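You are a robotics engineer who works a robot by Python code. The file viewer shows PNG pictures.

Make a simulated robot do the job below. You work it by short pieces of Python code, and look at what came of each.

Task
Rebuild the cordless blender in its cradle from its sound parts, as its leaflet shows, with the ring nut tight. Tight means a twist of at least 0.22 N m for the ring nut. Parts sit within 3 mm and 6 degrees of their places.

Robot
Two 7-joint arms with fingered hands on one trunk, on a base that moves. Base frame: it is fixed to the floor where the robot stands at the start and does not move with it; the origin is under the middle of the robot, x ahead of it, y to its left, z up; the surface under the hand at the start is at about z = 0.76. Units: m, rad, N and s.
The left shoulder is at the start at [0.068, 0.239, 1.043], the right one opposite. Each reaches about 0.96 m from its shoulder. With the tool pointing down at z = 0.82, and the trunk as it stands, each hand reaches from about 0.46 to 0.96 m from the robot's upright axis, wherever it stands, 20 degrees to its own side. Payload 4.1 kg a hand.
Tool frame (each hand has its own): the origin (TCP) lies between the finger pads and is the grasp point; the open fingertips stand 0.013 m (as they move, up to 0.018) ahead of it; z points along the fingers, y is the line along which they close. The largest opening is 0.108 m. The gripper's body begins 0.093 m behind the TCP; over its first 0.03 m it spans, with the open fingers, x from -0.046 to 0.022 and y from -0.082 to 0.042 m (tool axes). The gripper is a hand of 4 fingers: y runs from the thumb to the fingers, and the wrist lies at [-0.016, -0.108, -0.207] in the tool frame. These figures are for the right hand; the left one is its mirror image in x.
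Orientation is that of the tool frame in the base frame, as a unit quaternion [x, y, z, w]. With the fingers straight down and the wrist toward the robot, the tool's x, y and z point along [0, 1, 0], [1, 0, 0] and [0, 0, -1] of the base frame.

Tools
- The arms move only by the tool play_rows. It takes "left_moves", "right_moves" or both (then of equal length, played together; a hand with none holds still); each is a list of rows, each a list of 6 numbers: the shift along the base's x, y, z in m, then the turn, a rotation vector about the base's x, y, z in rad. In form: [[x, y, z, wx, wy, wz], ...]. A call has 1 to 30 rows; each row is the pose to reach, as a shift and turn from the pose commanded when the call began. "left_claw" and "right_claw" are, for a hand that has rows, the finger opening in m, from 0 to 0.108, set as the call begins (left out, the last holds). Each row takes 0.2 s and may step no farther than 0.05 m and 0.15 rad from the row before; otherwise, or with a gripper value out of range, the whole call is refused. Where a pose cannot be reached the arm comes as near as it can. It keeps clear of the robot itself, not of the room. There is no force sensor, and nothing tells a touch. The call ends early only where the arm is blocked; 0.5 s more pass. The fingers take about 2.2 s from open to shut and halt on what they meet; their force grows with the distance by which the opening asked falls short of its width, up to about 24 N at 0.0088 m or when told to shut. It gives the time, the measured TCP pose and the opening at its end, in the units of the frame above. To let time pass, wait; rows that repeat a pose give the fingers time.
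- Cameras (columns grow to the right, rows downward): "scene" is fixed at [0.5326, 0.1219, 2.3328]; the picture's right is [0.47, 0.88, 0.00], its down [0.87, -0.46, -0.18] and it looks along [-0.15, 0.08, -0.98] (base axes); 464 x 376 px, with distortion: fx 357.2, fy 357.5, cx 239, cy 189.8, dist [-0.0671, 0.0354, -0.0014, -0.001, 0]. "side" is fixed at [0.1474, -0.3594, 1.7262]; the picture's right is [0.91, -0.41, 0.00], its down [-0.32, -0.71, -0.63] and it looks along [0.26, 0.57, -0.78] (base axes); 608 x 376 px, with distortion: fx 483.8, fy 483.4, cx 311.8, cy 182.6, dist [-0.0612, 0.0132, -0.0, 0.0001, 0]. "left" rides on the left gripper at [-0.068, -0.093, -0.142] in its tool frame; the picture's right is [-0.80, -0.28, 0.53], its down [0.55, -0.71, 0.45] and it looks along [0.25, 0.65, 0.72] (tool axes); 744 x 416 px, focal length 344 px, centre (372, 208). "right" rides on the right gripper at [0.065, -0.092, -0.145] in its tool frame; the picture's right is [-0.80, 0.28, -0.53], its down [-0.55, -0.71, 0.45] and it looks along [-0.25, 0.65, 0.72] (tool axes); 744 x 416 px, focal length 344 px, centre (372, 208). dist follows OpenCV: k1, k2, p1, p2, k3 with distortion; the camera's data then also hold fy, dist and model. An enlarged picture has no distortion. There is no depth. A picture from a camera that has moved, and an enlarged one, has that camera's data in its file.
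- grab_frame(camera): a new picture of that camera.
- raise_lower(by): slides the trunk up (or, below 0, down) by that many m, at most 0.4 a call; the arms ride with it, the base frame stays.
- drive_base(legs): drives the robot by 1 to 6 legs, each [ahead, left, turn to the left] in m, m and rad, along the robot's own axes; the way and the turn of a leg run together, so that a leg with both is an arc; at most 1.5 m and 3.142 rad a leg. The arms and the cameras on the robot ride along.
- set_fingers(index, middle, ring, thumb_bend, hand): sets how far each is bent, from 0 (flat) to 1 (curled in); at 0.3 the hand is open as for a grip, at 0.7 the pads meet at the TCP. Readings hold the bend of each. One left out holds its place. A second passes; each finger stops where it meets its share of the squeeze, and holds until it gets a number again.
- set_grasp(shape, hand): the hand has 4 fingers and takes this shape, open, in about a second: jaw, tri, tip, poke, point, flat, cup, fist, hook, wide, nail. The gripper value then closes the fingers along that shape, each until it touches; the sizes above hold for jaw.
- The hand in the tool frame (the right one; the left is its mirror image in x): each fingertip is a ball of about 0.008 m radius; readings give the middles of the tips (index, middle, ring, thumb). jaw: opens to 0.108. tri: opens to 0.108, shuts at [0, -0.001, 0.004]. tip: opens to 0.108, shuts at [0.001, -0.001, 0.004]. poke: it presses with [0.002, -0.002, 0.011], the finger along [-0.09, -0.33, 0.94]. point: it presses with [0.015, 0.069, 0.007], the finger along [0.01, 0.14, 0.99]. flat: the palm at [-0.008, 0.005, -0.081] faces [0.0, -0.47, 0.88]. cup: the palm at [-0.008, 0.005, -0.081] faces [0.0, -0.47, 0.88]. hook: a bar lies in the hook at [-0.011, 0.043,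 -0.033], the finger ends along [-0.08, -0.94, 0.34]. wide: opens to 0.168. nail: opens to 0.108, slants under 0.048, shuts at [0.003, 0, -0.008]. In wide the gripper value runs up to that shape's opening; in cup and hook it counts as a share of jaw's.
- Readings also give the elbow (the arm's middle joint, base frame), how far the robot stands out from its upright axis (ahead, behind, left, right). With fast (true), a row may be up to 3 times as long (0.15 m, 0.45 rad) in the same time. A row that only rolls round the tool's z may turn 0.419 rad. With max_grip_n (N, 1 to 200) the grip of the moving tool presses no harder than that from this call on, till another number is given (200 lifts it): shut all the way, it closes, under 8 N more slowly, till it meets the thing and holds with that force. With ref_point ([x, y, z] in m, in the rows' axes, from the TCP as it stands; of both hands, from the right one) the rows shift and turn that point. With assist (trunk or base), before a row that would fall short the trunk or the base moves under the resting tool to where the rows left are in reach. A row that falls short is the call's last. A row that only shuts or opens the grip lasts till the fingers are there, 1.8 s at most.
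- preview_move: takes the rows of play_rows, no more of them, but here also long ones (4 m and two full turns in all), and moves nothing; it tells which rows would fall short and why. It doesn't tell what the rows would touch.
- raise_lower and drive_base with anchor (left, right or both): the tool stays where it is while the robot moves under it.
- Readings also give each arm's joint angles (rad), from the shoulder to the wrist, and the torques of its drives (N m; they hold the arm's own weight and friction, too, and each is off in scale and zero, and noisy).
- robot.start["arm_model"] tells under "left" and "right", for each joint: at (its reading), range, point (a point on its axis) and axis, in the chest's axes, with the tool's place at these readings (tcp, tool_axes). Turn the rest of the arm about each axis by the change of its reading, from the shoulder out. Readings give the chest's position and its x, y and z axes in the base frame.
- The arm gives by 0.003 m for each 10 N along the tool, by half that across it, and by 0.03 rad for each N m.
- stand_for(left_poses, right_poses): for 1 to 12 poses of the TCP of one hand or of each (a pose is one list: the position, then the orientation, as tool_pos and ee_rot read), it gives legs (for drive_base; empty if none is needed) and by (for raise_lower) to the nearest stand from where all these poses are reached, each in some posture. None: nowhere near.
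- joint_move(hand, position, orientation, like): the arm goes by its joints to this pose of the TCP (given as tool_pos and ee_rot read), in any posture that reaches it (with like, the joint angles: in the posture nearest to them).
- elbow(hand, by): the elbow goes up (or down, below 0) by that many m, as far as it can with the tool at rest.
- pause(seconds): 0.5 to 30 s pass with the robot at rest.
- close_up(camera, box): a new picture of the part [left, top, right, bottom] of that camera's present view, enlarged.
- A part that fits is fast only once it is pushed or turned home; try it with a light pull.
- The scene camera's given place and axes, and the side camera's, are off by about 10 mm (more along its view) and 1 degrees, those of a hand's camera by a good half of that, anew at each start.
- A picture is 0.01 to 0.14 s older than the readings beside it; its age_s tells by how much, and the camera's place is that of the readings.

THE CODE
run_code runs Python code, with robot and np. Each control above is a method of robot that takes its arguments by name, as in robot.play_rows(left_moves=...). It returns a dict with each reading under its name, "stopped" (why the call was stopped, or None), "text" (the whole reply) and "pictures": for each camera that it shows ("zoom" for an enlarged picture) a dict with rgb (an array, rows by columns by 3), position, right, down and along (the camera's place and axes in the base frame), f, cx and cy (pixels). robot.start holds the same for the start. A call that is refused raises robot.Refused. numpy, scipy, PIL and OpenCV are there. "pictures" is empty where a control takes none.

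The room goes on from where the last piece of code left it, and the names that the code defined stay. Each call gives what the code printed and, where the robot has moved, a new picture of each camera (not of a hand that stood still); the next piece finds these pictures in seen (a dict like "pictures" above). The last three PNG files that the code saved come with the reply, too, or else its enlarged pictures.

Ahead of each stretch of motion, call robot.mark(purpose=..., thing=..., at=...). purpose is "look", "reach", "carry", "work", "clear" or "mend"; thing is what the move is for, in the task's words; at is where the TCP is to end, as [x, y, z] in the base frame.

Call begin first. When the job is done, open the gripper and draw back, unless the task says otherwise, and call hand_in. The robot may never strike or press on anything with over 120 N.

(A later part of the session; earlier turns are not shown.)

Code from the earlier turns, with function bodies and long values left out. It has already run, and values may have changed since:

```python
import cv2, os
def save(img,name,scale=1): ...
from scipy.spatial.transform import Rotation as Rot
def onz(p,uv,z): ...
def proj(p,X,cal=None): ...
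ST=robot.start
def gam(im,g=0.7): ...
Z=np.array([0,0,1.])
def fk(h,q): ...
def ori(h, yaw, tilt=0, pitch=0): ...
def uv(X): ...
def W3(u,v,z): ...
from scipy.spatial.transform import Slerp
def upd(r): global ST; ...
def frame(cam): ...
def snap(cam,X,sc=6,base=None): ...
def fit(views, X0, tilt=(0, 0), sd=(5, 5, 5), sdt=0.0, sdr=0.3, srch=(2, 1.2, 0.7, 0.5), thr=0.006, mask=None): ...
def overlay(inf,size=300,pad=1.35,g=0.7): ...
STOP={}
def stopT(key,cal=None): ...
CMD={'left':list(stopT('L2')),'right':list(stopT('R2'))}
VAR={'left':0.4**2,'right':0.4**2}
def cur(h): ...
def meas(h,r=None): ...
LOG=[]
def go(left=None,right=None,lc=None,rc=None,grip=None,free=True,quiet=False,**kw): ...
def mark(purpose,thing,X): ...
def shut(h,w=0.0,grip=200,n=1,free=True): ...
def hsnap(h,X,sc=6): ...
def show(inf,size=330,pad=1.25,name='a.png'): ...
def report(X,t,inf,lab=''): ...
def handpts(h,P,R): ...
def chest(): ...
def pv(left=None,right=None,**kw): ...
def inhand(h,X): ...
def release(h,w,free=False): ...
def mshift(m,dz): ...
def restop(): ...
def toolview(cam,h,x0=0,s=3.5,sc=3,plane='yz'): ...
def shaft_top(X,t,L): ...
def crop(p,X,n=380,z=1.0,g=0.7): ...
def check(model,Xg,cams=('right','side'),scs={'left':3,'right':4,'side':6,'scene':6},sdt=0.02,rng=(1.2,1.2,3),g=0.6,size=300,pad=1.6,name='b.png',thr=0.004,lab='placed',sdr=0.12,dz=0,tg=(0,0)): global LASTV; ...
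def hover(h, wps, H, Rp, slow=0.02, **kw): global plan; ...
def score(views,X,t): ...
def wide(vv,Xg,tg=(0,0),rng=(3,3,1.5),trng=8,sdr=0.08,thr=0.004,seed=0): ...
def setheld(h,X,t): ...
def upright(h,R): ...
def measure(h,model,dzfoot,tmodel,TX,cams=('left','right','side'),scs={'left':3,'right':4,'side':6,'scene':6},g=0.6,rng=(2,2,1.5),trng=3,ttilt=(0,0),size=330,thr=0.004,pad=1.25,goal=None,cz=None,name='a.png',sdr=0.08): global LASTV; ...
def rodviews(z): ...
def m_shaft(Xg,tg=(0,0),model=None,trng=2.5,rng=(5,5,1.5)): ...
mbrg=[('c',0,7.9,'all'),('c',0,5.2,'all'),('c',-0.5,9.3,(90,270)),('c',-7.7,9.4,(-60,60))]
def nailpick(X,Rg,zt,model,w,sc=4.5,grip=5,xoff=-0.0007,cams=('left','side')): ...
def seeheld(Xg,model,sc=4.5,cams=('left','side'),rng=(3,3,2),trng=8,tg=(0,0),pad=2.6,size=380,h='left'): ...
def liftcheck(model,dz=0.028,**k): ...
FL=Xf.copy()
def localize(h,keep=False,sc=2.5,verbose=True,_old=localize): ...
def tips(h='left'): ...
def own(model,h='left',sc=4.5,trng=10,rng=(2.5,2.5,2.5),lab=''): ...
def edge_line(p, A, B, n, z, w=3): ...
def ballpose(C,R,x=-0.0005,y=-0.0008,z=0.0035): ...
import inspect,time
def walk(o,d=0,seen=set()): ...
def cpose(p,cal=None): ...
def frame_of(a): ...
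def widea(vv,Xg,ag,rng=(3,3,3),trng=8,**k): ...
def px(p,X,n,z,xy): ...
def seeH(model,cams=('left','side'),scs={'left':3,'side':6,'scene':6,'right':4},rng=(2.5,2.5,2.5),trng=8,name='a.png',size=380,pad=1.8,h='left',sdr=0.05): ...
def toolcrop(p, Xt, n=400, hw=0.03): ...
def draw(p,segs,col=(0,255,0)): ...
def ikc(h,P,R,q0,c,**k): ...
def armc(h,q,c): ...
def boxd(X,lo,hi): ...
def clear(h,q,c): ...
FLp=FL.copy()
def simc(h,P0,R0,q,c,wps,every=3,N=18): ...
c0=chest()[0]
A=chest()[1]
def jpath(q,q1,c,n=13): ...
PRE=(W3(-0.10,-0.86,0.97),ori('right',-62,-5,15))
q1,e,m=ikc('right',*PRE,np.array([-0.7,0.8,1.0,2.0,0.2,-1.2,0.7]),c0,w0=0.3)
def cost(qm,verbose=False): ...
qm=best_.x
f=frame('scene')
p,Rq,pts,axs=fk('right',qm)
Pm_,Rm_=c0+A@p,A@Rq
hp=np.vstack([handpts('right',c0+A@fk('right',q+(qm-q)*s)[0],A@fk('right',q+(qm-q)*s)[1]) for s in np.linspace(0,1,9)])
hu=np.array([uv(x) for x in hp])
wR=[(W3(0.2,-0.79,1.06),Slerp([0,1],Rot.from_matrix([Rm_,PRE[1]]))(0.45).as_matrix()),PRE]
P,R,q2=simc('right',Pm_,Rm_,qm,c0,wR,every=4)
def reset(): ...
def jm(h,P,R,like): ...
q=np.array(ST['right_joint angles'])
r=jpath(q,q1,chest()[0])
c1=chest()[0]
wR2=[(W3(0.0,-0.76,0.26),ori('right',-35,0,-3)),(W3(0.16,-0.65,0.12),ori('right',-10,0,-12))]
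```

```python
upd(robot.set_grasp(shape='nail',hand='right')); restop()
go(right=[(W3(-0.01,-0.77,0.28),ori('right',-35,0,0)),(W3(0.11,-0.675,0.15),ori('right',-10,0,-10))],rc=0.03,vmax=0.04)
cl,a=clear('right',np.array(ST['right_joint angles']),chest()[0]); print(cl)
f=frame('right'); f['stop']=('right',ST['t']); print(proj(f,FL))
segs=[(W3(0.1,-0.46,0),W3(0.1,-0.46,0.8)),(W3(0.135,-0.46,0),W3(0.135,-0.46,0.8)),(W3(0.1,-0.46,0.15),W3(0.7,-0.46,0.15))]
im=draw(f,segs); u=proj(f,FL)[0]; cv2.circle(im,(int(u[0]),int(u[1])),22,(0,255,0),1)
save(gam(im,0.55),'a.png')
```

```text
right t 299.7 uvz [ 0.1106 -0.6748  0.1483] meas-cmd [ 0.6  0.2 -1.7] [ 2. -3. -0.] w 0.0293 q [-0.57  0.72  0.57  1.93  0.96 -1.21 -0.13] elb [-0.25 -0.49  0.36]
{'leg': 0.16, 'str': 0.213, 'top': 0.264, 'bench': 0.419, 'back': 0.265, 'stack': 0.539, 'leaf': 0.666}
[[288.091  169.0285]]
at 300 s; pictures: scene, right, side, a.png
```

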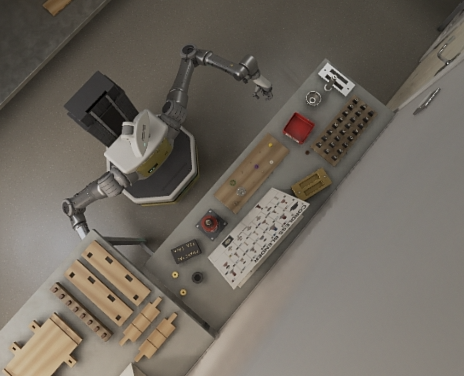

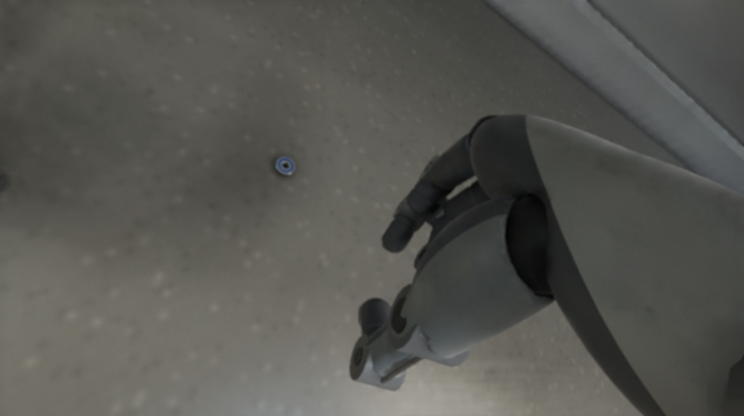

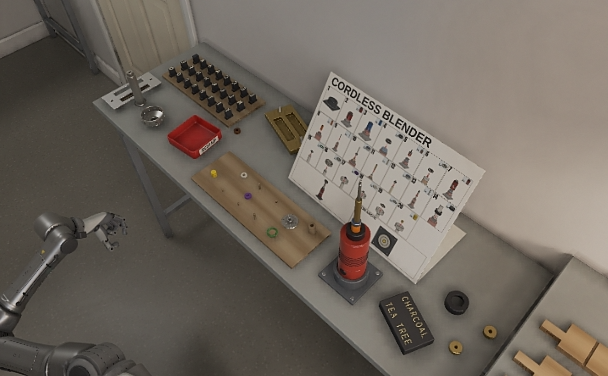

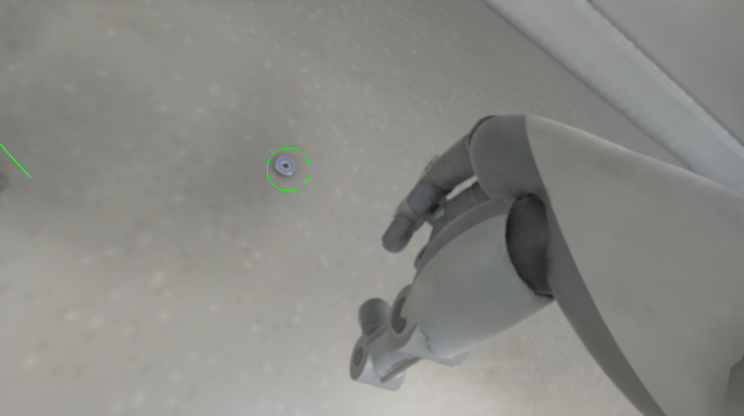

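```python
PF0=hsnap('right',FL,6)
X,t=check(mbrg,np.r_[FL[:2],0.008],cams=('right',),scs={'right':6},rng=(8,8,0),name='a.png',lab='floor bearing',sdt=0,g=0.55,pad=2.2)
FB=X.copy(); c1=chest()[0]; q=np.array(ST['right_joint angles'])
def track(q,poses,c,elbz=None):
    out=[]
    for P,R in poses:
        q,e,m=ikc('right',P,R,q,c,w0=1.0,**({} if elbz is None else dict(elbz=elbz-c[2]))); cl,a=clear('right',q,c); out.append((e,m,min(cl['leg'],cl['str']),q.copy(),a))
    return out
def lerp(A,B,n):
    S=Slerp([0,1],Rot.from_matrix([A[1],B[1]])); return [(A[0]+(B[0]-A[0])*s,S(s).as_matrix()) for s in np.linspace(0,1,n+1)[1:]]
for elbz in(None,0.45):
  for y0,y1,sh in((-20,25,(0,0)),(-10,30,(0,0)),(-15,10,(-0.03,-0.06)),(-20,-20,(0,-0.10))):
    S0=(FB,ori('right',y0,46)); o=track(q,lerp(cur('right'),S0,6),c1,elbz)
    o2=track(o[-1][3],[(FB+W3(*sh,0)*s,ori('right',y0+(y1-y0)*s,46-90*s)) for s in np.linspace(0,1,7)[1:]],c1,elbz)
    print(elbz,y0,y1,sh,'start e%.3f m%.2f cl%.3f'%o[-1][:3],o[-1][3].round(1),'| roll e%.3f m%.2f cl%.3f'%(max(x[0] for x in o2),min(x[1] for x in o2),min(x[2] for x in o2)),o2[-1][3].round(1),uv(o2[-1][4][1]).round(2))
```

```text
floor bearing uvz [ 0.2291 -0.6178  0.008 ] tilt deg uv [ 0. -0.] [('right', 0.96, [-0.09, 0.01, 0.0, 0.04])]
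None -20 25 (0, 0) start e0.000 m0.82 cl0.154 [-0.1  0.6  0.6  1.1  1.5 -1.2 -0.5] | roll e0.000 m0.75 cl0.016 [-0.4  0.4  0.2  1.7  0.4 -0.4 -0.9] [-0.21 -0.38  0.26]
None -10 30 (0, 0) start e0.001 m0.68 cl0.144 [-0.   0.7  0.6  0.9  1.6 -1.3 -0.7] | roll e0.000 m0.74 cl0.031 [-0.4  0.4  0.2  1.7  0.6 -0.4 -1.2] [-0.21 -0.39  0.26]
None -15 10 (-0.03, -0.06) start e0.000 m0.75 cl0.150 [-0.1  0.6  0.6  1.   1.6 -1.3 -0.6] | roll e0.000 m0.66 cl0.044 [-0.3  0.3  0.4  1.6  0.2 -0.5 -0.8] [-0.18 -0.35  0.24]
None -20 -20 (0, -0.1) start e0.000 m0.82 cl0.154 [-0.1  0.6  0.6  1.1  1.5 -1.2 -0.5] | roll e0.001 m0.62 cl0.000 [-0.1  0.2  0.5  1.3 -0.6 -0.6  0. ] [-0.08 -0.34  0.22]
0.45 -20 25 (0, 0) start e0.000 m0.96 cl0.177 [-0.2  0.7  0.3  1.1  1.9 -1.  -0.5] | roll e0.001 m0.71 cl0.033 [-0.4  0.5  0.   1.6  0.  -0.3 -0.4] [-0.22 -0.43  0.29]
0.45 -10 30 (0, 0) start e0.001 m0.81 cl0.164 [-0.1  0.8  0.3  0.9  1.9 -1.2 -0.7] | roll e0.001 m0.70 cl0.041 [-0.5  0.6  0.   1.6  0.2 -0.3 -0.6] [-0.22 -0.44  0.29]
0.45 -15 10 (-0.03, -0.06) start e0.001 m0.91 cl0.174 [-0.1  0.8  0.3  1.   1.9 -1.1 -0.6] | roll e0.001 m0.73 cl0.054 [-0.4  0.4  0.2  1.5 -0.1 -0.4 -0.2] [-0.21 -0.41  0.27]
0.45 -20 -20 (0, -0.1) start e0.000 m0.96 cl0.177 [-0.2  0.7  0.3  1.1  1.9 -1.  -0.5] | roll e0.001 m0.82 cl0.054 [-0.2  0.7 -0.1  1.3 -0.5 -0.8  0.7] [-0.13 -0.47  0.29]
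at 300 s; pictures: a.png
```

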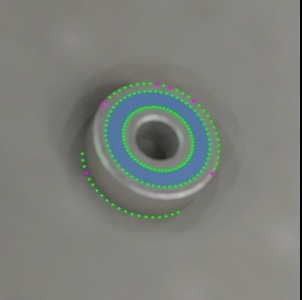

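```python
for elbz in(None,0.45):
  for y0,y1,sh in((0,55,(0,0)),(-5,45,(-0.02,-0.04)),(0,0,(-0.15,-0.10)),(10,10,(-0.15,-0.08)),(10,20,(-0.12,-0.07)),(10,10,(-0.2,-0.08))):
    S0=(FB,ori('right',y0,46)); o=track(q,lerp(cur('right'),S0,6),c1,elbz)
    drag=abs(sh[0])>0.1; B=FB+W3(*sh,0)
    o1=track(o[-1][3],lerp(S0,(B,S0[1]),4),c1,None) if drag else o
    o2=track(o1[-1][3],[((B if drag else FB+W3(*sh,0)*s),ori('right',y0+(y1-y0)*s,46-90*s)) for s in np.linspace(0,1,7)[1:]],c1,None)
    print(elbz,y0,y1,sh,'start e%.3f m%.2f cl%.3f'%o[-1][:3],o1[-1][3].round(1),'| roll e%.3f m%.2f cl%.3f'%(max(x[0] for x in o2),min(x[1] for x in o2),min(x[2] for x in o2)),o2[-1][3].round(1),uv(o2[-1][4][1]).round(2),uv(o2[-1][4][2]).round(2),uv(o2[-1][4][3]).round(2))
```

```text
None 0 55 (0, 0) start e0.002 m0.54 cl0.111 [ 0.1  0.8  0.5  0.6  1.6 -1.5 -0.9] | roll e0.001 m0.63 cl0.103 [-0.4  0.5  0.4  1.6  1.4 -0.8 -2.1] [-0.2  -0.43  0.28] [ 0.08 -0.59  0.21] [ 0.06 -0.63  0.17]
None -5 45 (-0.02, -0.04) start e0.001 m0.61 cl0.131 [ 0.   0.7  0.6  0.7  1.6 -1.4 -0.8] | roll e0.001 m0.70 cl0.115 [-0.4  0.5  0.4  1.6  1.3 -0.7 -1.9] [-0.21 -0.43  0.28] [ 0.07 -0.6   0.21] [ 0.04 -0.64  0.17]
None 0 0 (-0.15, -0.1) start e0.002 m0.54 cl0.111 [-0.   0.9  0.7  0.4  1.6 -1.6 -1.1] | roll e0.001 m0.45 cl0.108 [-0.4  0.1  0.7  1.7  0.4 -0.5 -1.1] [-0.2  -0.3   0.23] [ 0.02 -0.54  0.17] [-0.03 -0.59  0.17]
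None 10 10 (-0.15, -0.08) start e0.015 m0.36 cl0.079 [ 0.   0.9  0.6  0.4  1.6 -1.7 -1.2] | roll e0.001 m0.47 cl0.127 [-0.5  0.2  0.6  1.7  0.7 -0.5 -1.3] [-0.24 -0.31  0.25] [-0.01 -0.54  0.19] [-0.05 -0.59  0.17]
None 10 20 (-0.12, -0.07) start e0.015 m0.36 cl0.079 [ 0.1  0.9  0.5  0.4  1.6 -1.6 -1.2] | roll e0.001 m0.48 cl0.130 [-0.5  0.3  0.6  1.7  0.9 -0.5 -1.5] [-0.25 -0.35  0.26] [ 0.   -0.55  0.19] [-0.04 -0.6   0.17]
None 10 10 (-0.2, -0.08) start e0.015 m0.36 cl0.079 [-0.   0.9  0.6  0.4  1.6 -1.7 -1.3] | roll e0.001 m0.43 cl0.171 [-0.5  0.1  0.7  1.8  0.8 -0.6 -1.5] [-0.27 -0.3   0.26] [-0.05 -0.55  0.19] [-0.1  -0.59  0.17]
0.45 0 55 (0, 0) start e0.002 m0.53 cl0.117 [ 0.1  0.8  0.3  0.6  1.8 -1.4 -0.9] | roll e0.001 m0.73 cl0.107 [-0.4  0.6  0.3  1.6  1.5 -0.6 -2. ] [-0.21 -0.47  0.3 ] [ 0.08 -0.59  0.21] [ 0.06 -0.63  0.17]
0.45 -5 45 (-0.02, -0.04) start e0.001 m0.69 cl0.147 [ 0.   0.8  0.3  0.7  1.8 -1.3 -0.8] | roll e0.001 m0.68 cl0.119 [-0.5  0.7  0.2  1.6  1.4 -0.5 -1.8] [-0.22 -0.48  0.32] [ 0.07 -0.6   0.21] [ 0.04 -0.64  0.17]
0.45 0 0 (-0.15, -0.1) start e0.002 m0.53 cl0.117 [-0.   0.9  0.7  0.4  1.6 -1.6 -1.1] | roll e0.001 m0.45 cl0.108 [-0.4  0.1  0.7  1.7  0.4 -0.5 -1.1] [-0.2  -0.3   0.23] [ 0.02 -0.54  0.17] [-0.03 -0.59  0.17]
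0.45 10 10 (-0.15, -0.08) start e0.015 m0.36 cl0.081 [ 0.   0.9  0.5  0.4  1.6 -1.7 -1.2] | roll e0.001 m0.47 cl0.127 [-0.5  0.2  0.6  1.7  0.7 -0.5 -1.3] [-0.24 -0.31  0.25] [-0.01 -0.54  0.19] [-0.05 -0.59  0.17]
0.45 10 20 (-0.12, -0.07) start e0.015 m0.36 cl0.081 [ 0.1  0.9  0.5  0.4  1.6 -1.6 -1.2] | roll e0.001 m0.48 cl0.130 [-0.5  0.3  0.6  1.7  0.9 -0.5 -1.5] [-0.25 -0.35  0.26] [ 0.   -0.55  0.19] [-0.04 -0.6   0.17]
0.45 10 10 (-0.2, -0.08) start e0.015 m0.36 cl0.081 [-0.   0.9  0.6  0.4  1.6 -1.7 -1.3] | roll e0.001 m0.44 cl0.171 [-0.5  0.1  0.7  1.8  0.8 -0.5 -1.5] [-0.27 -0.3   0.26] [-0.05 -0.55  0.19] [-0.1  -0.59  0.17]
at 300 s; pictures: none, as the robot has not moved
```

```python
def ballR(C,R): return ballpose(C,R,x=0.0003,y=-0.0009,z=0.0036)
RS=ori('right',-20,47)
upd(robot.set_grasp(shape='tip',hand='right')); restop()
H=ballR(FB+[0,0,0.025],RS)
pv(right=[(H+[0,0,0.03],RS),(H,RS)])
hover('right',[],H,RS,slow=0.012,rc=0.031,vmax=0.03)
print(ST['right_fingertips']); print(clear('right',np.array(ST['right_joint angles']),chest()[0])[0])
PF1=hsnap('right',FB,6)
X,t,inf=wide([(PF1,mbrg)],FB,(0,0),rng=(6,6,0),trng=0); report(X,t,inf,'z fixed')
X2,t2,inf2=fit([(PF1,mbrg),(PF0,mbrg)],X,sd=(5,5,5),sdr=0.05,srch=(3,2,1,0.5)); report(X2,t2,inf2,'two views')
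X3,t3,inf3=fit([(PF1,mbrg)],X,sd=(5,5,5),sdr=0.01,srch=(1,0.7,0.5)); report(X3,t3,inf3,'by size')
show(inf+inf2,330,1.6)
```

```text
11 rows: ['every row is in reach']
right t 303.5 uvz [ 0.2275 -0.6228  0.0353] meas-cmd [-1.6 -2.2  0. ] [-2.  1.  2.] w 0.0296 q [-0.16  0.61  0.64  1.15  1.58 -1.2  -0.44] elb [-0.11 -0.47  0.29]
[[0.0005, 0.0226, 0.0045], [-0.008, -0.0041, -0.0509], [-0.0266, -0.0084, -0.0595], [-0.0017, -0.0237, 0.003]]
{'leg': 0.167, 'str': 0.18, 'top': 0.259, 'bench': 0.411, 'back': 0.405, 'stack': 0.532, 'leaf': 0.658}
z fixed uvz [ 0.2292 -0.6185  0.008 ] tilt deg uv [0. 0.] [('right', 0.65, [-0.02, 0.05, 0.1, 0.02])]
two views uvz [ 0.2306 -0.618   0.0053] tilt deg uv [-0.  0.] [('right', 0.55, [0.16, 0.14, 0.17, 0.02]), ('right', 0.93, [-0.02, 0.05, 0.08, 0.12])]
by size uvz [ 0.2287 -0.6187  0.0089] tilt deg uv [-0.  0.] [('right', 0.62, [-0.01, 0.01, 0.01, -0.0])]
at 303 s; pictures: scene, right, side, a.png
```

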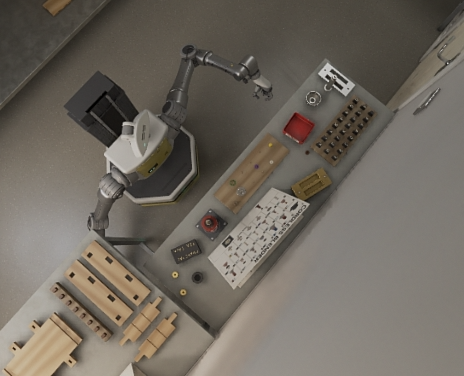

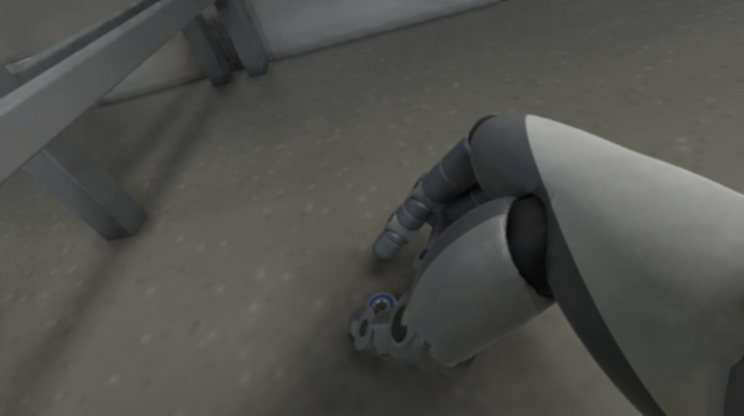

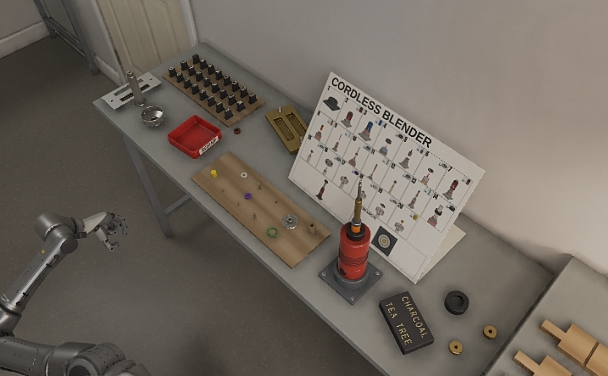

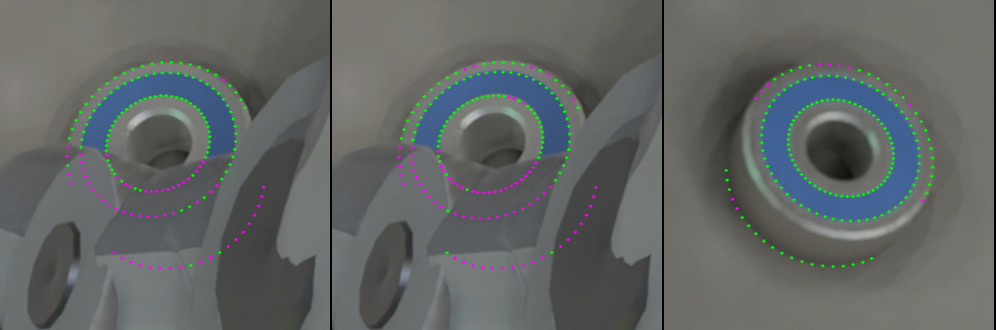

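```python
FB=W3(0.229,-0.6186,0.008)
G=ballR(np.r_[FB[:2],0.0063],RS)
go(right=[(G+[0,0,0.012],RS),(G,RS)],vmax=0.007,v0=0.004,v1=0.002,rnd=0.005,acc=0.004,free=False)
print(np.array(LOG[-3][4]),np.array(LOG[-1][4]))
def tipsR():
    f=ST['right_fingertips']; print('   tips',f[0],f[3],'dist %.4f'%(f[0][1]-f[3][1]),'w',ST['right_width'],'bend',ST['right_bend'])
def seeB(Xg,ag=Z,rng=(3,3,2),trng=0,model=None,sc=5,name='a.png',pad=2.2,size=420,lab=''):
    P,R=stopT(('right',ST['t'])); p=hsnap('right',Xg,sc)
    C,a,inf=widea([(p,model or mbrg)],Xg,ag,rng=rng,trng=trng,sdr=0.01)
    f=np.array(ST['right_fingertips']); B=P+f[[0,3]]@R.T
    print(lab,'bearing',uv(C),'axis',uv(a).round(3),'inl %.2f'%inf[0]['frac'],'| balls rel. mm',(np.array([uv(b-C) for b in B])*1e3).round(1).tolist(),'| in tool',(R.T@(C-P)*1e3).round(1),(R.T@a).round(3))
    if name: save(overlay(inf[0],size,pad,0.55),name)
    return C,a,inf[0]
tipsR(); C,a,i0=seeB(FB); print('balls z',(stopT(('right',ST['t']))[0]+np.array(ST['right_fingertips'])@stopT(('right',ST['t']))[1].T)[:,2])
```

```text
right t 304.9 uvz [ 0.2289 -0.6216  0.0085] meas-cmd [ 1.  -0.2  5. ] [ 3.  8. -8.] w 0.0304 q [-0.11  0.61  0.63  1.04  1.59 -1.2  -0.5 ] elb [-0.1  -0.48  0.29]
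[ 3.49 15.08  4.57  8.39  0.47  0.04 -0.22] [ 1.15 12.61  2.76  4.39 -0.84  1.38 -0.82]
   tips [0.0005, 0.0226, 0.0045] [-0.0026, -0.0246, 0.0031] dist 0.0472 w 0.0304 bend [0.58, 0.93, 0.95, 0.58]
 bearing [ 0.2288 -0.6188  0.0083] axis [0. 0. 1.] inl 0.92 | balls rel. mm [[23.5, -7.5, 2.3], [-21.9, 6.1, 1.4]] | in tool [-2.2 -2.   5.4] [ 0.734 -0.008 -0.679]
balls z [0.0106 0.0423 0.0345 0.0097]
at 305 s; pictures: scene, right, side, a.png
```

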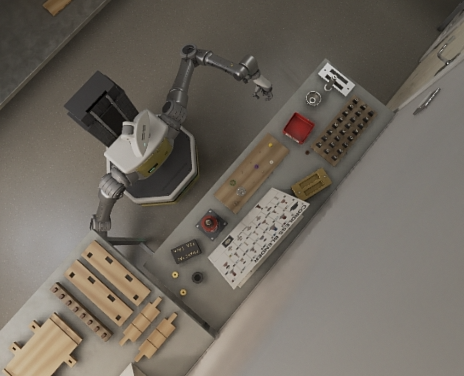

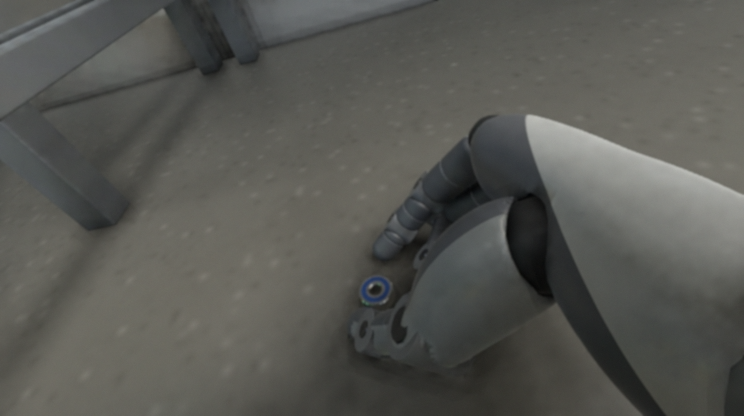

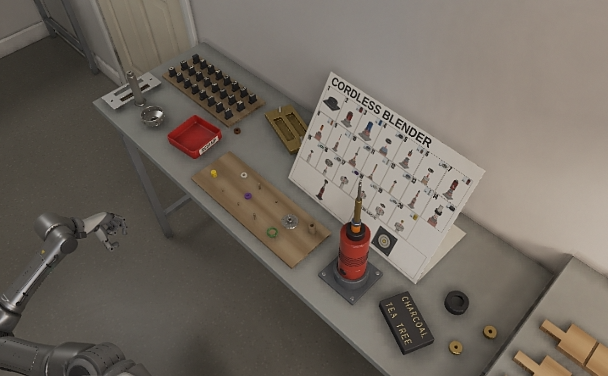

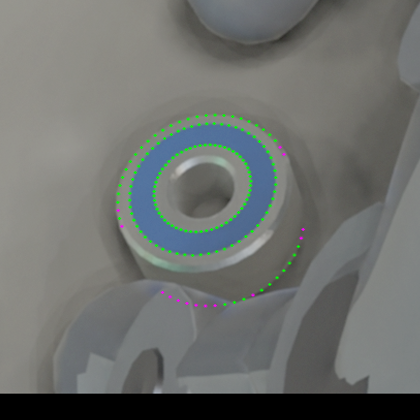

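```python
def wrench(h,dtau):
    c,A=chest(); p,R,pts,axs=fk(h,np.array(ST[h+'_joint angles'])); J=np.array([np.r_[np.cross(A@a_,A@(p-x)),A@a_] for x,a_ in zip(pts,axs)])
    return J
J=wrench('right',0); dt=np.array(LOG[-1][4])-np.array(LOG[-3][4]); w=1/np.array([1.2,1.2,1.0,1.0,0.25,0.25,0.15])
Jz=J[:,[2,3,4]]; s=np.linalg.lstsq(-Jz*w[:,None],dt*w,rcond=None)[0]; print('Fz,Mx,My',s,'res',(dt+Jz@s).round(2))
off=np.array([-s[2]/s[0],s[1]/s[0],0]); P,R=stopT(('right',ST['t'])); print('contact offset uv mm',uv(off)*1e3,'in tool',R.T@(off+[0,0,-P[2]])*1e3)
p=hsnap('right',P+R@np.array([0,0.0,-0.015]),2.4); save(gam(p['rgb'],0.5),'a.png',1.4)
```

```text
Fz,Mx,My [10.4483  0.014   0.6821] res [ 0.16  1.13  0.07 -1.49  0.05  0.83  0.18]
contact offset uv mm [-60.2933  25.0698   0.    ] in tool [ -8.6555 -65.1432  11.295 ]
at 305 s; pictures: a.png
```

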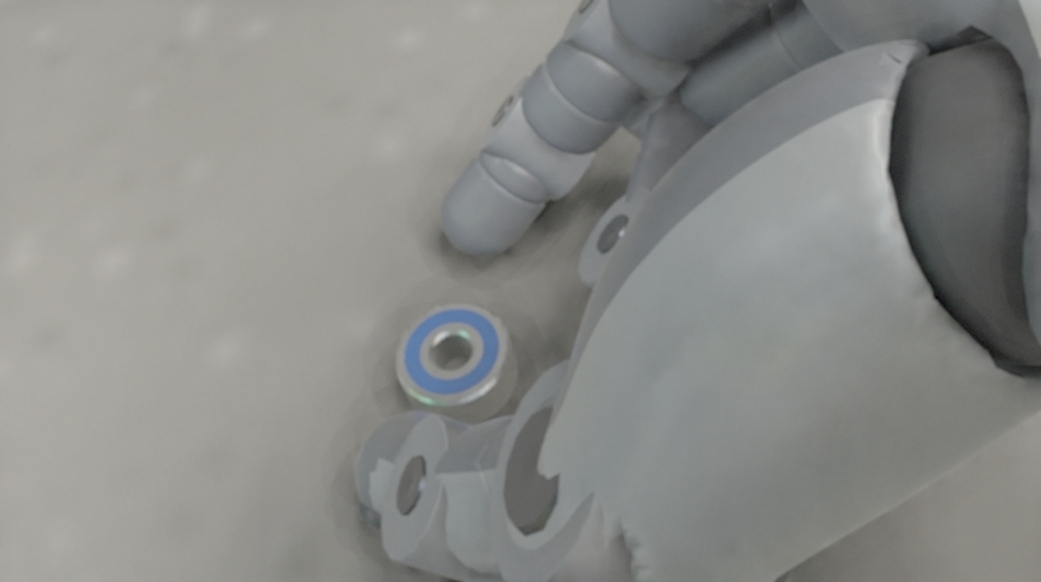

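```python
P,R=cur('right'); RS2=ori('right',-20,47)@Rot.from_rotvec([0,0,0]).as_matrix()
ax_=np.cross(RS[:,1],Z); RS2=Rot.from_rotvec(-np.radians(1.0)*ax_).as_matrix()@RS   # index side a little lower
print('y axis z',RS2[2,1])
go(right=[(P+[0,0,0.002],RS2)],rc=0.0,grip=2,nmin=5,free=False); tipsR()
if ST['right_width']>0.02: shut('right',0.0,grip=2,n=3,free=False); tipsR()
print(np.array(LOG[-1][4]))
C,a,i0=seeB(FB,trng=6)
```

```text
y axis z -0.01745240643728351
right t 306.4 uvz [ 0.2289 -0.6216  0.0105] meas-cmd [ 1.2 -0.   2.3] [ 1.  3. -3.] w 0.0082 q [-0.11  0.61  0.62  1.04  1.58 -1.2  -0.49] elb [-0.1  -0.48  0.29]
   tips [0.0026, 0.0084, 0.0051] [-0.0006, -0.0205, 0.0037] dist 0.0289 w 0.0082 bend [0.67, 0.94, 0.96, 0.65]
[ 4.33 12.55  3.11  6.67  0.13  0.72 -0.42]
 bearing [ 0.2266 -0.6172  0.0076] axis [-0.002  0.001  1.   ] inl 0.75 | balls rel. mm [[13.2, -2.1, 3.4], [-15.1, 4.8, 2.6]] | in tool [-1.8 -4.6  5.7] [ 0.732 -0.022 -0.681]
at 306 s; pictures: scene, right, side, a.png
```

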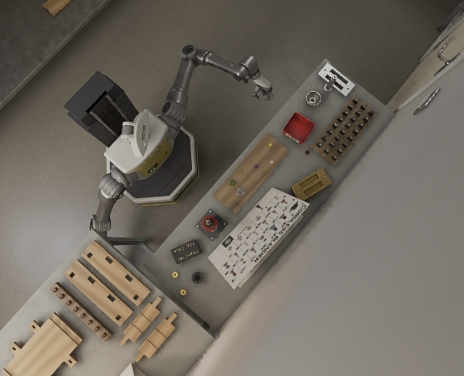

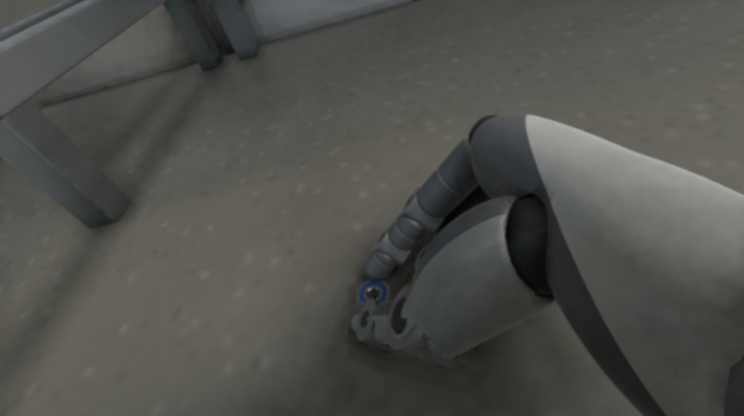

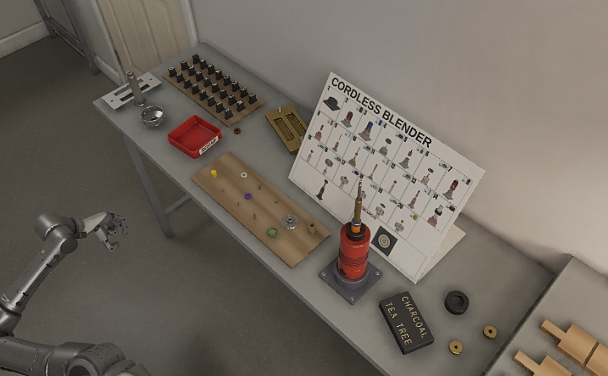

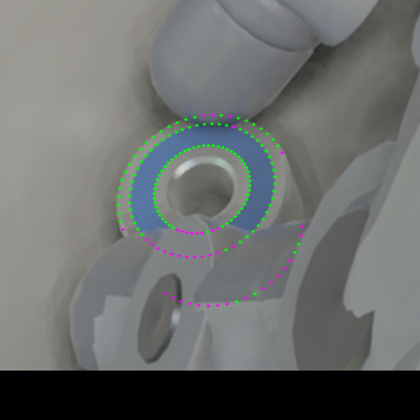

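```python
def scen(n,seed=0):
    r=np.random.RandomState(seed); U_=lambda a,b:r.uniform(a,b,n); k=U_(0,1)
    return dict(v0=U_(3,8),mub=U_(0.8,1.3),mun=U_(0.25,0.9),muf=U_(0.4,1.0),rho=r.choice([0.05,1.0],n),a=7.6+1.4*k,d=5.5-1.8*k,kb=U_(2.5,5),z0=U_(0,0.7),b0=U_(-1.5,1.5),dz=U_(-1.2,1.2),dx=U_(-1.5,1.5),vc=U_(6,16),dw=U_(-1.2,1.2),x0=U_(-1,1),Fs=U_(0.75,1.25))
def psim(T,S,slant=(38,38),dt=0.004,rec=False,rel=True):
    # T: rows (n,K,3) of midpoint shift x,z (mm) and pitch (deg); asked tip distance D (n), force F (n)
    rows,D,F=T; n,K,_=rows.shape; F=F*S['Fs']; s=np.array([-1,1.]); sl=np.radians(slant)
    NA=[np.stack([-s[i]*(S['a']*np.sin(sl[i])-S['d']*np.cos(sl[i])),-(S['a']*np.cos(sl[i])+S['d']*np.sin(sl[i]))],1) for i in(0,1)]
    h=np.stack([np.maximum(-NA[i][:,1]+0.7,9.3) for i in(0,1)],1); M0=np.stack([S['x0'],h.mean(1)+S['z0']+0.28*np.abs(S['b0'])],1); e=h-h.mean(1,keepdims=True)
    p=np.stack([16.8+S['x0'],16.8-S['x0']],1); q=np.stack([np.zeros(n),np.full(n,3.995),np.zeros(n)],1); v=np.zeros((n,3)); Mm=np.array([1.5e-5,1.5e-5,1.5e-5*33]); cur_=np.zeros((n,3)); R_=[]
    pre=0.5; Tm=K*0.2; Tend=pre+Tm+0.6+(0.6 if rel else 0); rr=np.concatenate([np.zeros((n,1,3)),rows],1); old=None; ii=np.arange(n); out={}
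    for st in range(int(Tend/dt)):
        t=st*dt-pre; u=np.clip(t/0.2,0,K-1e-6); k=int(u); aim=rr[:,k]+(rr[:,k+1]-rr[:,k])*(u-k); cur_=cur_+(aim-cur_)*dt/0.12
        g=np.clip(t/Tm,0,1); M=M0+cur_[:,:2]+np.stack([S['dx'],S['dz']],1)*g; b=np.radians(cur_[:,2]+S['b0']); cb,sb=np.cos(b),np.sin(b)
        rot=lambda x,z:np.stack([cb*x-sb*z,sb*x+cb*z],1)
        C=[M+rot(s[i]*p[:,i],e[:,i]) for i in(0,1)]; C+=[C[i]+rot(*NA[i].T) for i in(0,1)]; C=np.stack(C,1)
        lift=np.maximum(0,np.maximum((0.7-C[:,2:,1]).max(1),(8.0-C[:,:2,1]).max(1))); C[:,:,1]+=lift[:,None]
        if old is None: old=C
        VC=(C-old)/dt; old=C; cq,sq=np.cos(q[:,2:3]),np.sin(q[:,2:3]); dxy=C-q[:,None,:2]; lx=cq*dxy[...,0]+sq*dxy[...,1]; lz=-sq*dxy[...,0]+cq*dxy[...,1]
        rho=S['rho'][:,None]; ex=np.abs(lx)-(9.5-rho); ez=np.abs(lz)-(4-rho); ox,oz=np.maximum(ex,0),np.maximum(ez,0); ins=(ex<=0)&(ez<=0); ox=np.where(ins&(ex>ez),1e-6,ox); oz=np.where(ins&(ex<=ez),1e-6,oz)
        L=np.hypot(ox,oz)+1e-12; sd=np.where(ins,np.maximum(ex,ez),L)-rho; nx,nz=np.sign(lx)*ox/L,np.sign(lz)*oz/L; N1=-np.stack([cq*nx-sq*nz,sq*nx+cq*nz],-1)
        rad=np.array([7.5,7.5,0.7,0.7]); pen1=rad-sd; X1=C+N1*(rad-pen1/2)[...,None]; om=((aim-cur_)[:,2]/0.12*np.pi/180)[:,None]; ar=X1-C; V1=VC+om[...,None]*np.stack([-ar[...,1],ar[...,0]],-1)
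        cx=np.array([1,1,-1,-1.])*(9.5-rho); cz=np.array([1,-1,1,-1.])*(4-rho); X2=q[:,None,:2]+np.stack([cq*cx-sq*cz,sq*cx+cq*cz-rho],-1); pen2=-X2[...,1]
        X=np.concatenate([X1,X2],1)-q[:,None,:2]; N=np.concatenate([N1,np.tile([0,1.],(n,4,1))],1); pen=np.concatenate([pen1,pen2],1); V=np.concatenate([V1,np.zeros((n,4,2))],1)
        kk=np.stack([S['kb'],S['kb']]+[np.full(n,5.)]*2+[np.full(n,15.)]*4,1); mu=np.stack([S['mub']]*2+[S['mun']]*2+[S['muf']]*4,1); v0=S['v0'][:,None]*np.array([1,1,.6,.6,.4,.4,.4,.4])
        Tt=np.stack([-N[...,1],N[...,0]],-1); Jn=np.concatenate([N,(X[...,0]*N[...,1]-X[...,1]*N[...,0])[...,None]],-1); Jt=np.concatenate([Tt,(X[...,0]*Tt[...,1]-X[...,1]*Tt[...,0])[...,None]],-1); vn0=(V*N).sum(-1); vt0=(V*Tt).sum(-1); vv=v.copy()
        for it in range(3):
            fn=kk*(pen-(dt+0.01*(pen>0))*(np.einsum('nck,nk->nc',Jn,vv)-vn0)); act=(fn>0)&(pen>-0.5); fn=np.where(act,fn,0); cn=kk*(dt+0.01*(pen>0))*act
            ct=mu*fn/np.maximum(np.abs(np.einsum('nck,nk->nc',Jt,vv)-vt0),mu*v0)
            Am=np.einsum('nc,nci,ncj->nij',cn,Jn,Jn)+np.einsum('nc,nci,ncj->nij',ct,Jt,Jt)+np.diag(Mm/dt)
            rhs=Mm/dt*v+[0,-0.147,0]+np.einsum('nc,nci->ni',kk*pen*act+cn*vn0,Jn)+np.einsum('nc,nci->ni',ct*vt0,Jt); vv=np.linalg.solve(Am,rhs[...,None])[...,0]
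        v=vv; q=q+v*dt; f=fn[...,None]*N-(ct*(np.einsum('nck,nk->nc',Jt,v)-vt0))[...,None]*Tt; yh=np.stack([cb,sb],1)
        load=np.stack([-s[i]*((f[:,i]+f[:,i+2])*yh).sum(1) for i in(0,1)],1)
        if t<Tm+0.6: p=np.where((p.sum(1)>D+S['dw'])[:,None],p-np.clip((F[:,None]-load)*8,0,S['vc'][:,None])*dt,p); p=p+np.clip((load-1.8*F[:,None])*3,0,20)*dt; out['held']=q.copy(); out['dist']=p.sum(1)
        else: p=p+22*dt
        if rec and st%25==0: R_.append((t,q.copy(),C.copy(),fn.copy()))
    out['end']=q; out['rec']=R_; return out
def mkrows(th):
    # th: beta1, shift1, rise1, beta2, shift2, rise2, D, F ; 4 rows up, 4 rows over
    n=len(th); rows=np.zeros((n,8,3))
    for k in range(8):
        if k<4: s=(k+1)/4; b=th[:,0]*s; x=th[:,1]*s; z=th[:,2]*s; hd=15.5-2*s
        else: s=(k-3)/4; b=th[:,0]+th[:,3]*s; x=th[:,1]+th[:,4]*s; z=th[:,2]+th[:,5]*s; hd=13.5
        rows[:,k]=np.stack([x,z+hd*np.sin(np.radians(b)),b],1)
    return rows,th[:,6],th[:,7]
def evalth(TH,ns=24,seed=0,**k):
    S=scen(ns,seed); S={a:np.tile(b,len(TH)) for a,b in S.items()}; o=psim(mkrows(np.repeat(TH,ns,0)),S,**k); ph=np.degrees(o['end'][:,2]).reshape(len(TH),ns); hd=np.degrees(o['held'][:,2]).reshape(len(TH),ns)
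    return (np.abs(ph-90)<15).mean(1),hd,ph
t0=time.time()
for sl in((38,38),(50,75)):
    ok,hd,ph=evalth(np.array([[33,-3,0,4,-16,0,26,3],[40,-3,0,0,-12,-1,24,3.]]),slant=sl); print(sl,ok,hd.round(0),ph.round(0),sep='\n')
print(time.time()-t0)
```

```text
(38, 38)
[0. 0.]
[[72. -0. -0. -0. -0. -0. -0. 33. -0. -0. -0. -0. -0. -0. -0. -0. -0. -0. -0. -0. 33.  0. -0. -0.]
 [-0. -0. -0. -0. -0. -0. -0. -0. -0. -0. -0. -0. -0. -0. -0. -0. -0. -0. -0. -0. 36. -0. -0. -0.]]
[[-0. -0. -0. -0. -0. -0. -0. -0. -0. -0. -0. -0. -0. -0. -0. -0. -0. -0. -0. -0. -0.  0. -0. -0.]
 [-0. -0. -0. -0. -0. -0. -0. -0. -0. -0. -0. -0. -0. -0. -0. -0. -0. -0. -0. -0. -0. -0. -0. -0.]]
(50, 75)
[0. 0.]
[[47. 46. 38. 46. 46. 47. 46. 46. 46. 44. 40. 46. 45. 43. 45. 69. 70. 46. 45. 36. 46. 46. 46. 39.]
 [49. 49. 41. 49. 49. 50. 49. 49. 49. 45. 43. 49. 48. 47. 48. -0. -0. 49. 48. 39. 49. 49. 49. 42.]]
[[-0. -0. -0. -0. -0. -0. -0. -0. -0. -0. -0. -0. -0. -0. -0. -0. -0. -0. -0. -0. -0. -0. -0. -0.]
 [-0. -0. -0. -0. -0. -0. -0. -0. -0. -0. -0. -0. -0. -0. -0. -0. -0. -0. -0. -0. -0. -0. -0. -0.]]
4.755434274673462
at 306 s; pictures: none, as the robot has not moved
```

```python
def cem(mu_,sd_,lo_,hi_,slant,its=5,npop=36,ns=12):
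    r=np.random.RandomState(1); mu_,sd_=np.array(mu_,float),np.array(sd_,float)
    for it in range(its):
        TH=np.clip(mu_+sd_*r.randn(npop,len(mu_)),lo_,hi_); TH[0]=mu_; ok,hd,ph=evalth(TH,ns,seed=it,slant=slant,dt=0.006)
        sc_=ok+0.5*(1-np.minimum(np.abs(hd-88),90)/90).mean(1); j=np.argsort(-sc_)[:7]; mu_=TH[j].mean(0); sd_=0.6*TH[j].std(0)+0.4*sd_*0.8
        print(it,'mean',round(ok[0],2),'best',ok[j[:3]].round(2),mu_.round(1))
    return mu_,sd_
t0=time.time()
mN,sN=cem([32,-3,-2,4,-12,-2,24,3],[6,3,3,6,8,3,4,1.5],[10,-10,-8,-25,-35,-10,15,1.5],[40,10,5,15,15,8,32,8],(50,75)); print(time.time()-t0)
```

```text
0 mean 0.0 best [0.08 0.   0.  ] [ 36.1  -4.2  -2.1   9.4 -13.6  -2.2  23.2   3.1]
1 mean 0.0 best [0.25 0.08 0.08] [ 36.   -4.3  -3.   11.7 -23.1  -2.6  23.6   3.1]
2 mean 0.25 best [0.25 0.25 0.25] [ 34.5  -4.   -3.   11.5 -26.4  -3.7  24.7   3. ]
3 mean 0.0 best [0.25 0.17 0.08] [ 36.6  -3.5  -2.5  10.4 -27.4  -4.   26.    3.6]
4 mean 0.17 best [0.42 0.25 0.25] [ 36.2  -3.   -2.5  10.3 -27.3  -3.   27.5   3.8]
31.495946645736694
at 306 s; pictures: none, as the robot has not moved
```

```python
def drawsim(o,ids,every=3,sc=3.4,name='a.png',t0=-0.15):
    fr=[r for r in o['rec'] if r[0]>=t0][::every][:10]; rowsI=[]
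    for i in ids:
        row=[]
        for t,q,C,fn in fr:
            im=np.full((130,150,3),255,np.uint8); cx=(C[i,0,0]+C[i,1,0])/2; T=lambda x,z:(int((75+(x-cx)*sc*0.85)*8),int((120-z*sc*0.85)*8))
            cv2.line(im,(0,120),(150,120),(120,120,120),1); c,s=np.cos(q[i,2]),np.sin(q[i,2])
            cv2.fillPoly(im,[np.array([T(q[i,0]+c*x-s*z,q[i,1]+s*x+c*z) for x,z in((9.5,4),(-9.5,4),(-9.5,-4),(9.5,-4))])],(90,130,220),cv2.LINE_AA,3)
            for k,r in enumerate((7.5,7.5,0.8,0.8)): cv2.circle(im,T(*C[i,k]),int(r*sc*0.85*8),(200,0,0) if fn[i,k]>0.05 else (0,0,0),1,cv2.LINE_AA,3)
            cv2.putText(im,'%.1f %.0f'%(t,np.degrees(q[i,2])),(2,10),0,0.38,(0,0,0),1); row.append(im)
        rowsI.append(np.hstack(row))
    save(np.vstack(rowsI),name)
S=scen(24,0); o=psim(mkrows(np.tile(mN,(24,1))),S,slant=(50,75),rec=True); print(np.degrees(o['held'][:,2]).round(0),np.degrees(o['end'][:,2]).round(0),sep='\n'); drawsim(o,[0,1,2,3])
# plain lift in the nail pinch, 5 N
rows=np.zeros((24,25,3)); rows[:,:,1]=np.minimum(8*(np.arange(25)+1),30); o=psim((rows,np.zeros(24),np.full(24,5.)),S,slant=(50,75),rec=True,rel=False)
tf=[next((round(r[0],1) for r in o['rec'] if r[0]>0.5 and r[1][i,1]<(r[2][i,0,1]-16)),9) for i in range(24)]; print(tf); drawsim(o,[0,1,2,3],every=4,name='b.png') if False else None
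```

```text
[ 54.  55.  49.  55.  56.  56.  56.  56.  55. 105.  49.  56.  55.  50. 107.  95. 101.  55.  54.  45.  55.  56.  56.  48.]
[-0. -0. -0. -0. -0. -0. -0. -0. -0. 90. -0. -0. -0. -0. 90. 90. 90. -0. -0. -0. -0. -0. -0. -0.]
[9, 9, 9, 9, 9, 9, 9, 9, 9, 9, 9, 9, 9, 9, 9, 9, 1.0, 9, 9, 9, 9, 9, 9, 9]
at 306 s; pictures: a.png
```

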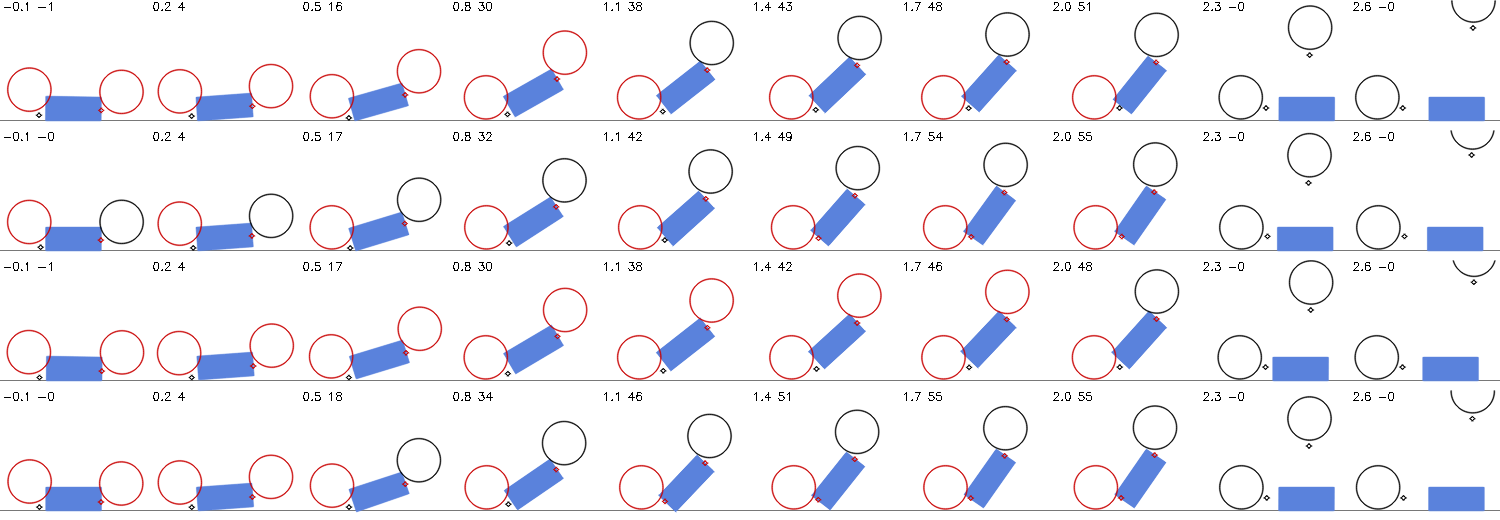

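```python
def ballN(C,R): return ballpose(C,R,x=0.0012,y=-0.0008,z=-0.0087)
def Rend(yaw,tl,a): return ori('right',yaw,tl)@Rot.from_rotvec([0,0,np.radians(a)]).as_matrix()
print('y axis z for a=-8:',Rend(50,-64,-8)[2].round(3),' a=+8',Rend(50,-64,8)[2].round(3))
CAMB=np.array([[0.065,-0.092,-0.145]])+np.array([[i*0.012,j*0.012,k] for i in(-1,1) for j in(-1,1) for k in(0.002,-0.02)])@np.array([[-0.80,0.28,-0.53],[-0.55,-0.71,0.45],[-0.25,0.65,0.72]])
FB=C.copy(); FB[2]=0.008; c1=chest()[0]; q=np.array(ST['right_joint angles'])
for y0,y1,sh in((20,45,(0,0)),(25,50,(0,0)),(15,40,(-0.02,-0.03)),(20,35,(-0.03,-0.04))):
    R0_=ori('right',y0,20); R1_=Rend(y1,-64,-8 if Rend(50,-64,-8)[2,1]<0 else 8)
    S0=(ballN(FB,R0_),R0_); o=track(q,lerp(cur('right'),S0,6),c1); S1=(ballN(FB+W3(*sh,0.004),R1_),R1_); o2=track(o[-1][3],lerp(S0,S1,6),c1)
    print(y0,y1,sh,'start e%.3f m%.2f cl%.3f'%o[-1][:3],o[-1][3].round(1),'| roll e%.3f m%.2f cl%.3f'%(max(x[0] for x in o2),min(x[1] for x in o2),min(x[2] for x in o2)),o2[-1][3].round(1),uv(o2[-1][4][1]).round(2),uv(o2[-1][4][2]).round(2),uv(o2[-1][4][3]).round(2),'cam z %.3f'%(S1[0]+CAMB@R1_.T)[:,2].min(),'axis tilt %.0f'%np.degrees(np.arccos((R1_@R0_.T@Z)[2])),'rot %.0f'%np.degrees(Rot.from_matrix(R1_@R0_.T).magnitude()))
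Pl,Rl=cur('left'); p=snap('side',Pl+Rl@np.array([-0.03,-0.04,-0.07]),6); im=p['rgb'].copy()
for x in CAMB*[-1,1,1]:
    u=proj(p,Pl+Rl@x)[0]; cv2.circle(im,(int(u[0]),int(u[1])),1,(0,255,0),-1)
save(gam(im,0.55),'a.png',1.6)
```

```text
y axis z for a=-8: [-0.89  -0.125 -0.438]  a=+8 [-0.89   0.125 -0.438]
20 45 (0, 0) start e0.000 m0.70 cl0.132 [-0.1  0.7  0.4  1.1  1.4 -1.3 -1. ] | roll e0.002 m0.67 cl0.065 [-0.5  0.7 -0.1  1.6  1.2  0.  -1.9] [-0.23 -0.48  0.32] [ 0.05 -0.52  0.16] [ 0.04 -0.57  0.13] cam z 0.011 axis tilt 84 rot 90
25 50 (0, 0) start e0.000 m0.65 cl0.127 [-0.   0.7  0.3  1.1  1.4 -1.4 -1.1] | roll e0.001 m0.45 cl0.093 [-0.4  0.4  0.4  1.6  1.5 -0.6 -2.5] [-0.21 -0.39  0.26] [ 0.06 -0.56  0.18] [ 0.03 -0.59  0.13] cam z 0.011 axis tilt 84 rot 90
15 40 (-0.02, -0.03) start e0.000 m0.76 cl0.133 [-0.1  0.7  0.4  1.2  1.4 -1.3 -0.9] | roll e0.001 m0.65 cl0.083 [-0.5  0.6  0.   1.6  1.1  0.  -1.8] [-0.24 -0.47  0.32] [ 0.04 -0.53  0.15] [ 0.02 -0.59  0.13] cam z 0.011 axis tilt 84 rot 90
20 35 (-0.03, -0.04) start e0.000 m0.70 cl0.132 [-0.1  0.7  0.4  1.1  1.4 -1.3 -1. ] | roll e0.001 m0.66 cl0.079 [-0.5  0.5  0.1  1.6  0.9 -0.1 -1.7] [-0.24 -0.43  0.29] [ 0.04 -0.52  0.15] [ 0.02 -0.58  0.13] cam z 0.011 axis tilt 84 rot 87
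at 306 s; pictures: a.png
```

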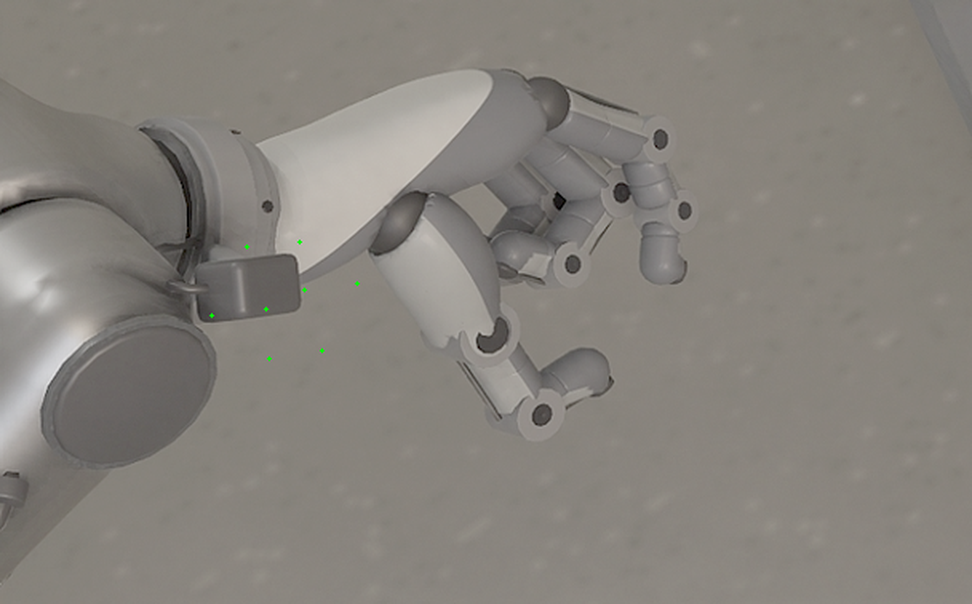

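```python
RN0=ori('right',22,15)
release('right',0.036); P,R=cur('right')
H=ballN(FB+[0,0,0.024],RN0)
go(right=[(P+[0,0,0.02],R),(H,RN0)],vmax=0.03,rnd=0.012)
upd(robot.set_grasp(shape='nail',hand='right')); restop()
C,a,i0=seeB(FB,rng=(5,5,0.5)); print(clear('right',np.array(ST['right_joint angles']),chest()[0])[0])
```

```text
right t 308.0 uvz [ 0.2289 -0.6216  0.0105] meas-cmd [3.3 1.3 2.5] [ 2. -1. -4.] w 0.0408 q [-0.11  0.61  0.62  1.04  1.58 -1.2  -0.49] elb [-0.1  -0.48  0.29]
right t 310.5 uvz [ 0.2271 -0.6158  0.024 ] meas-cmd [0.1 0.  0.8] [ 1. -1. -3.] w 0.0349 q [-0.13  0.71  0.39  1.3   1.38 -1.28 -0.92] elb [-0.1  -0.5   0.31]
 bearing [ 0.2267 -0.6166  0.0086] axis [ 0. -0.  1.] inl 0.92 | balls rel. mm [[53.6, 23.3, 12.1], [-53.0, -27.2, 11.7]] | in tool [-4.6 -0.6 14.7] [ 0.259  0.001 -0.966]
{'leg': 0.136, 'str': 0.177, 'top': 0.258, 'bench': 0.41, 'back': 0.421, 'stack': 0.531, 'leaf': 0.657}
at 311 s; pictures: scene, right, side, a.png
```

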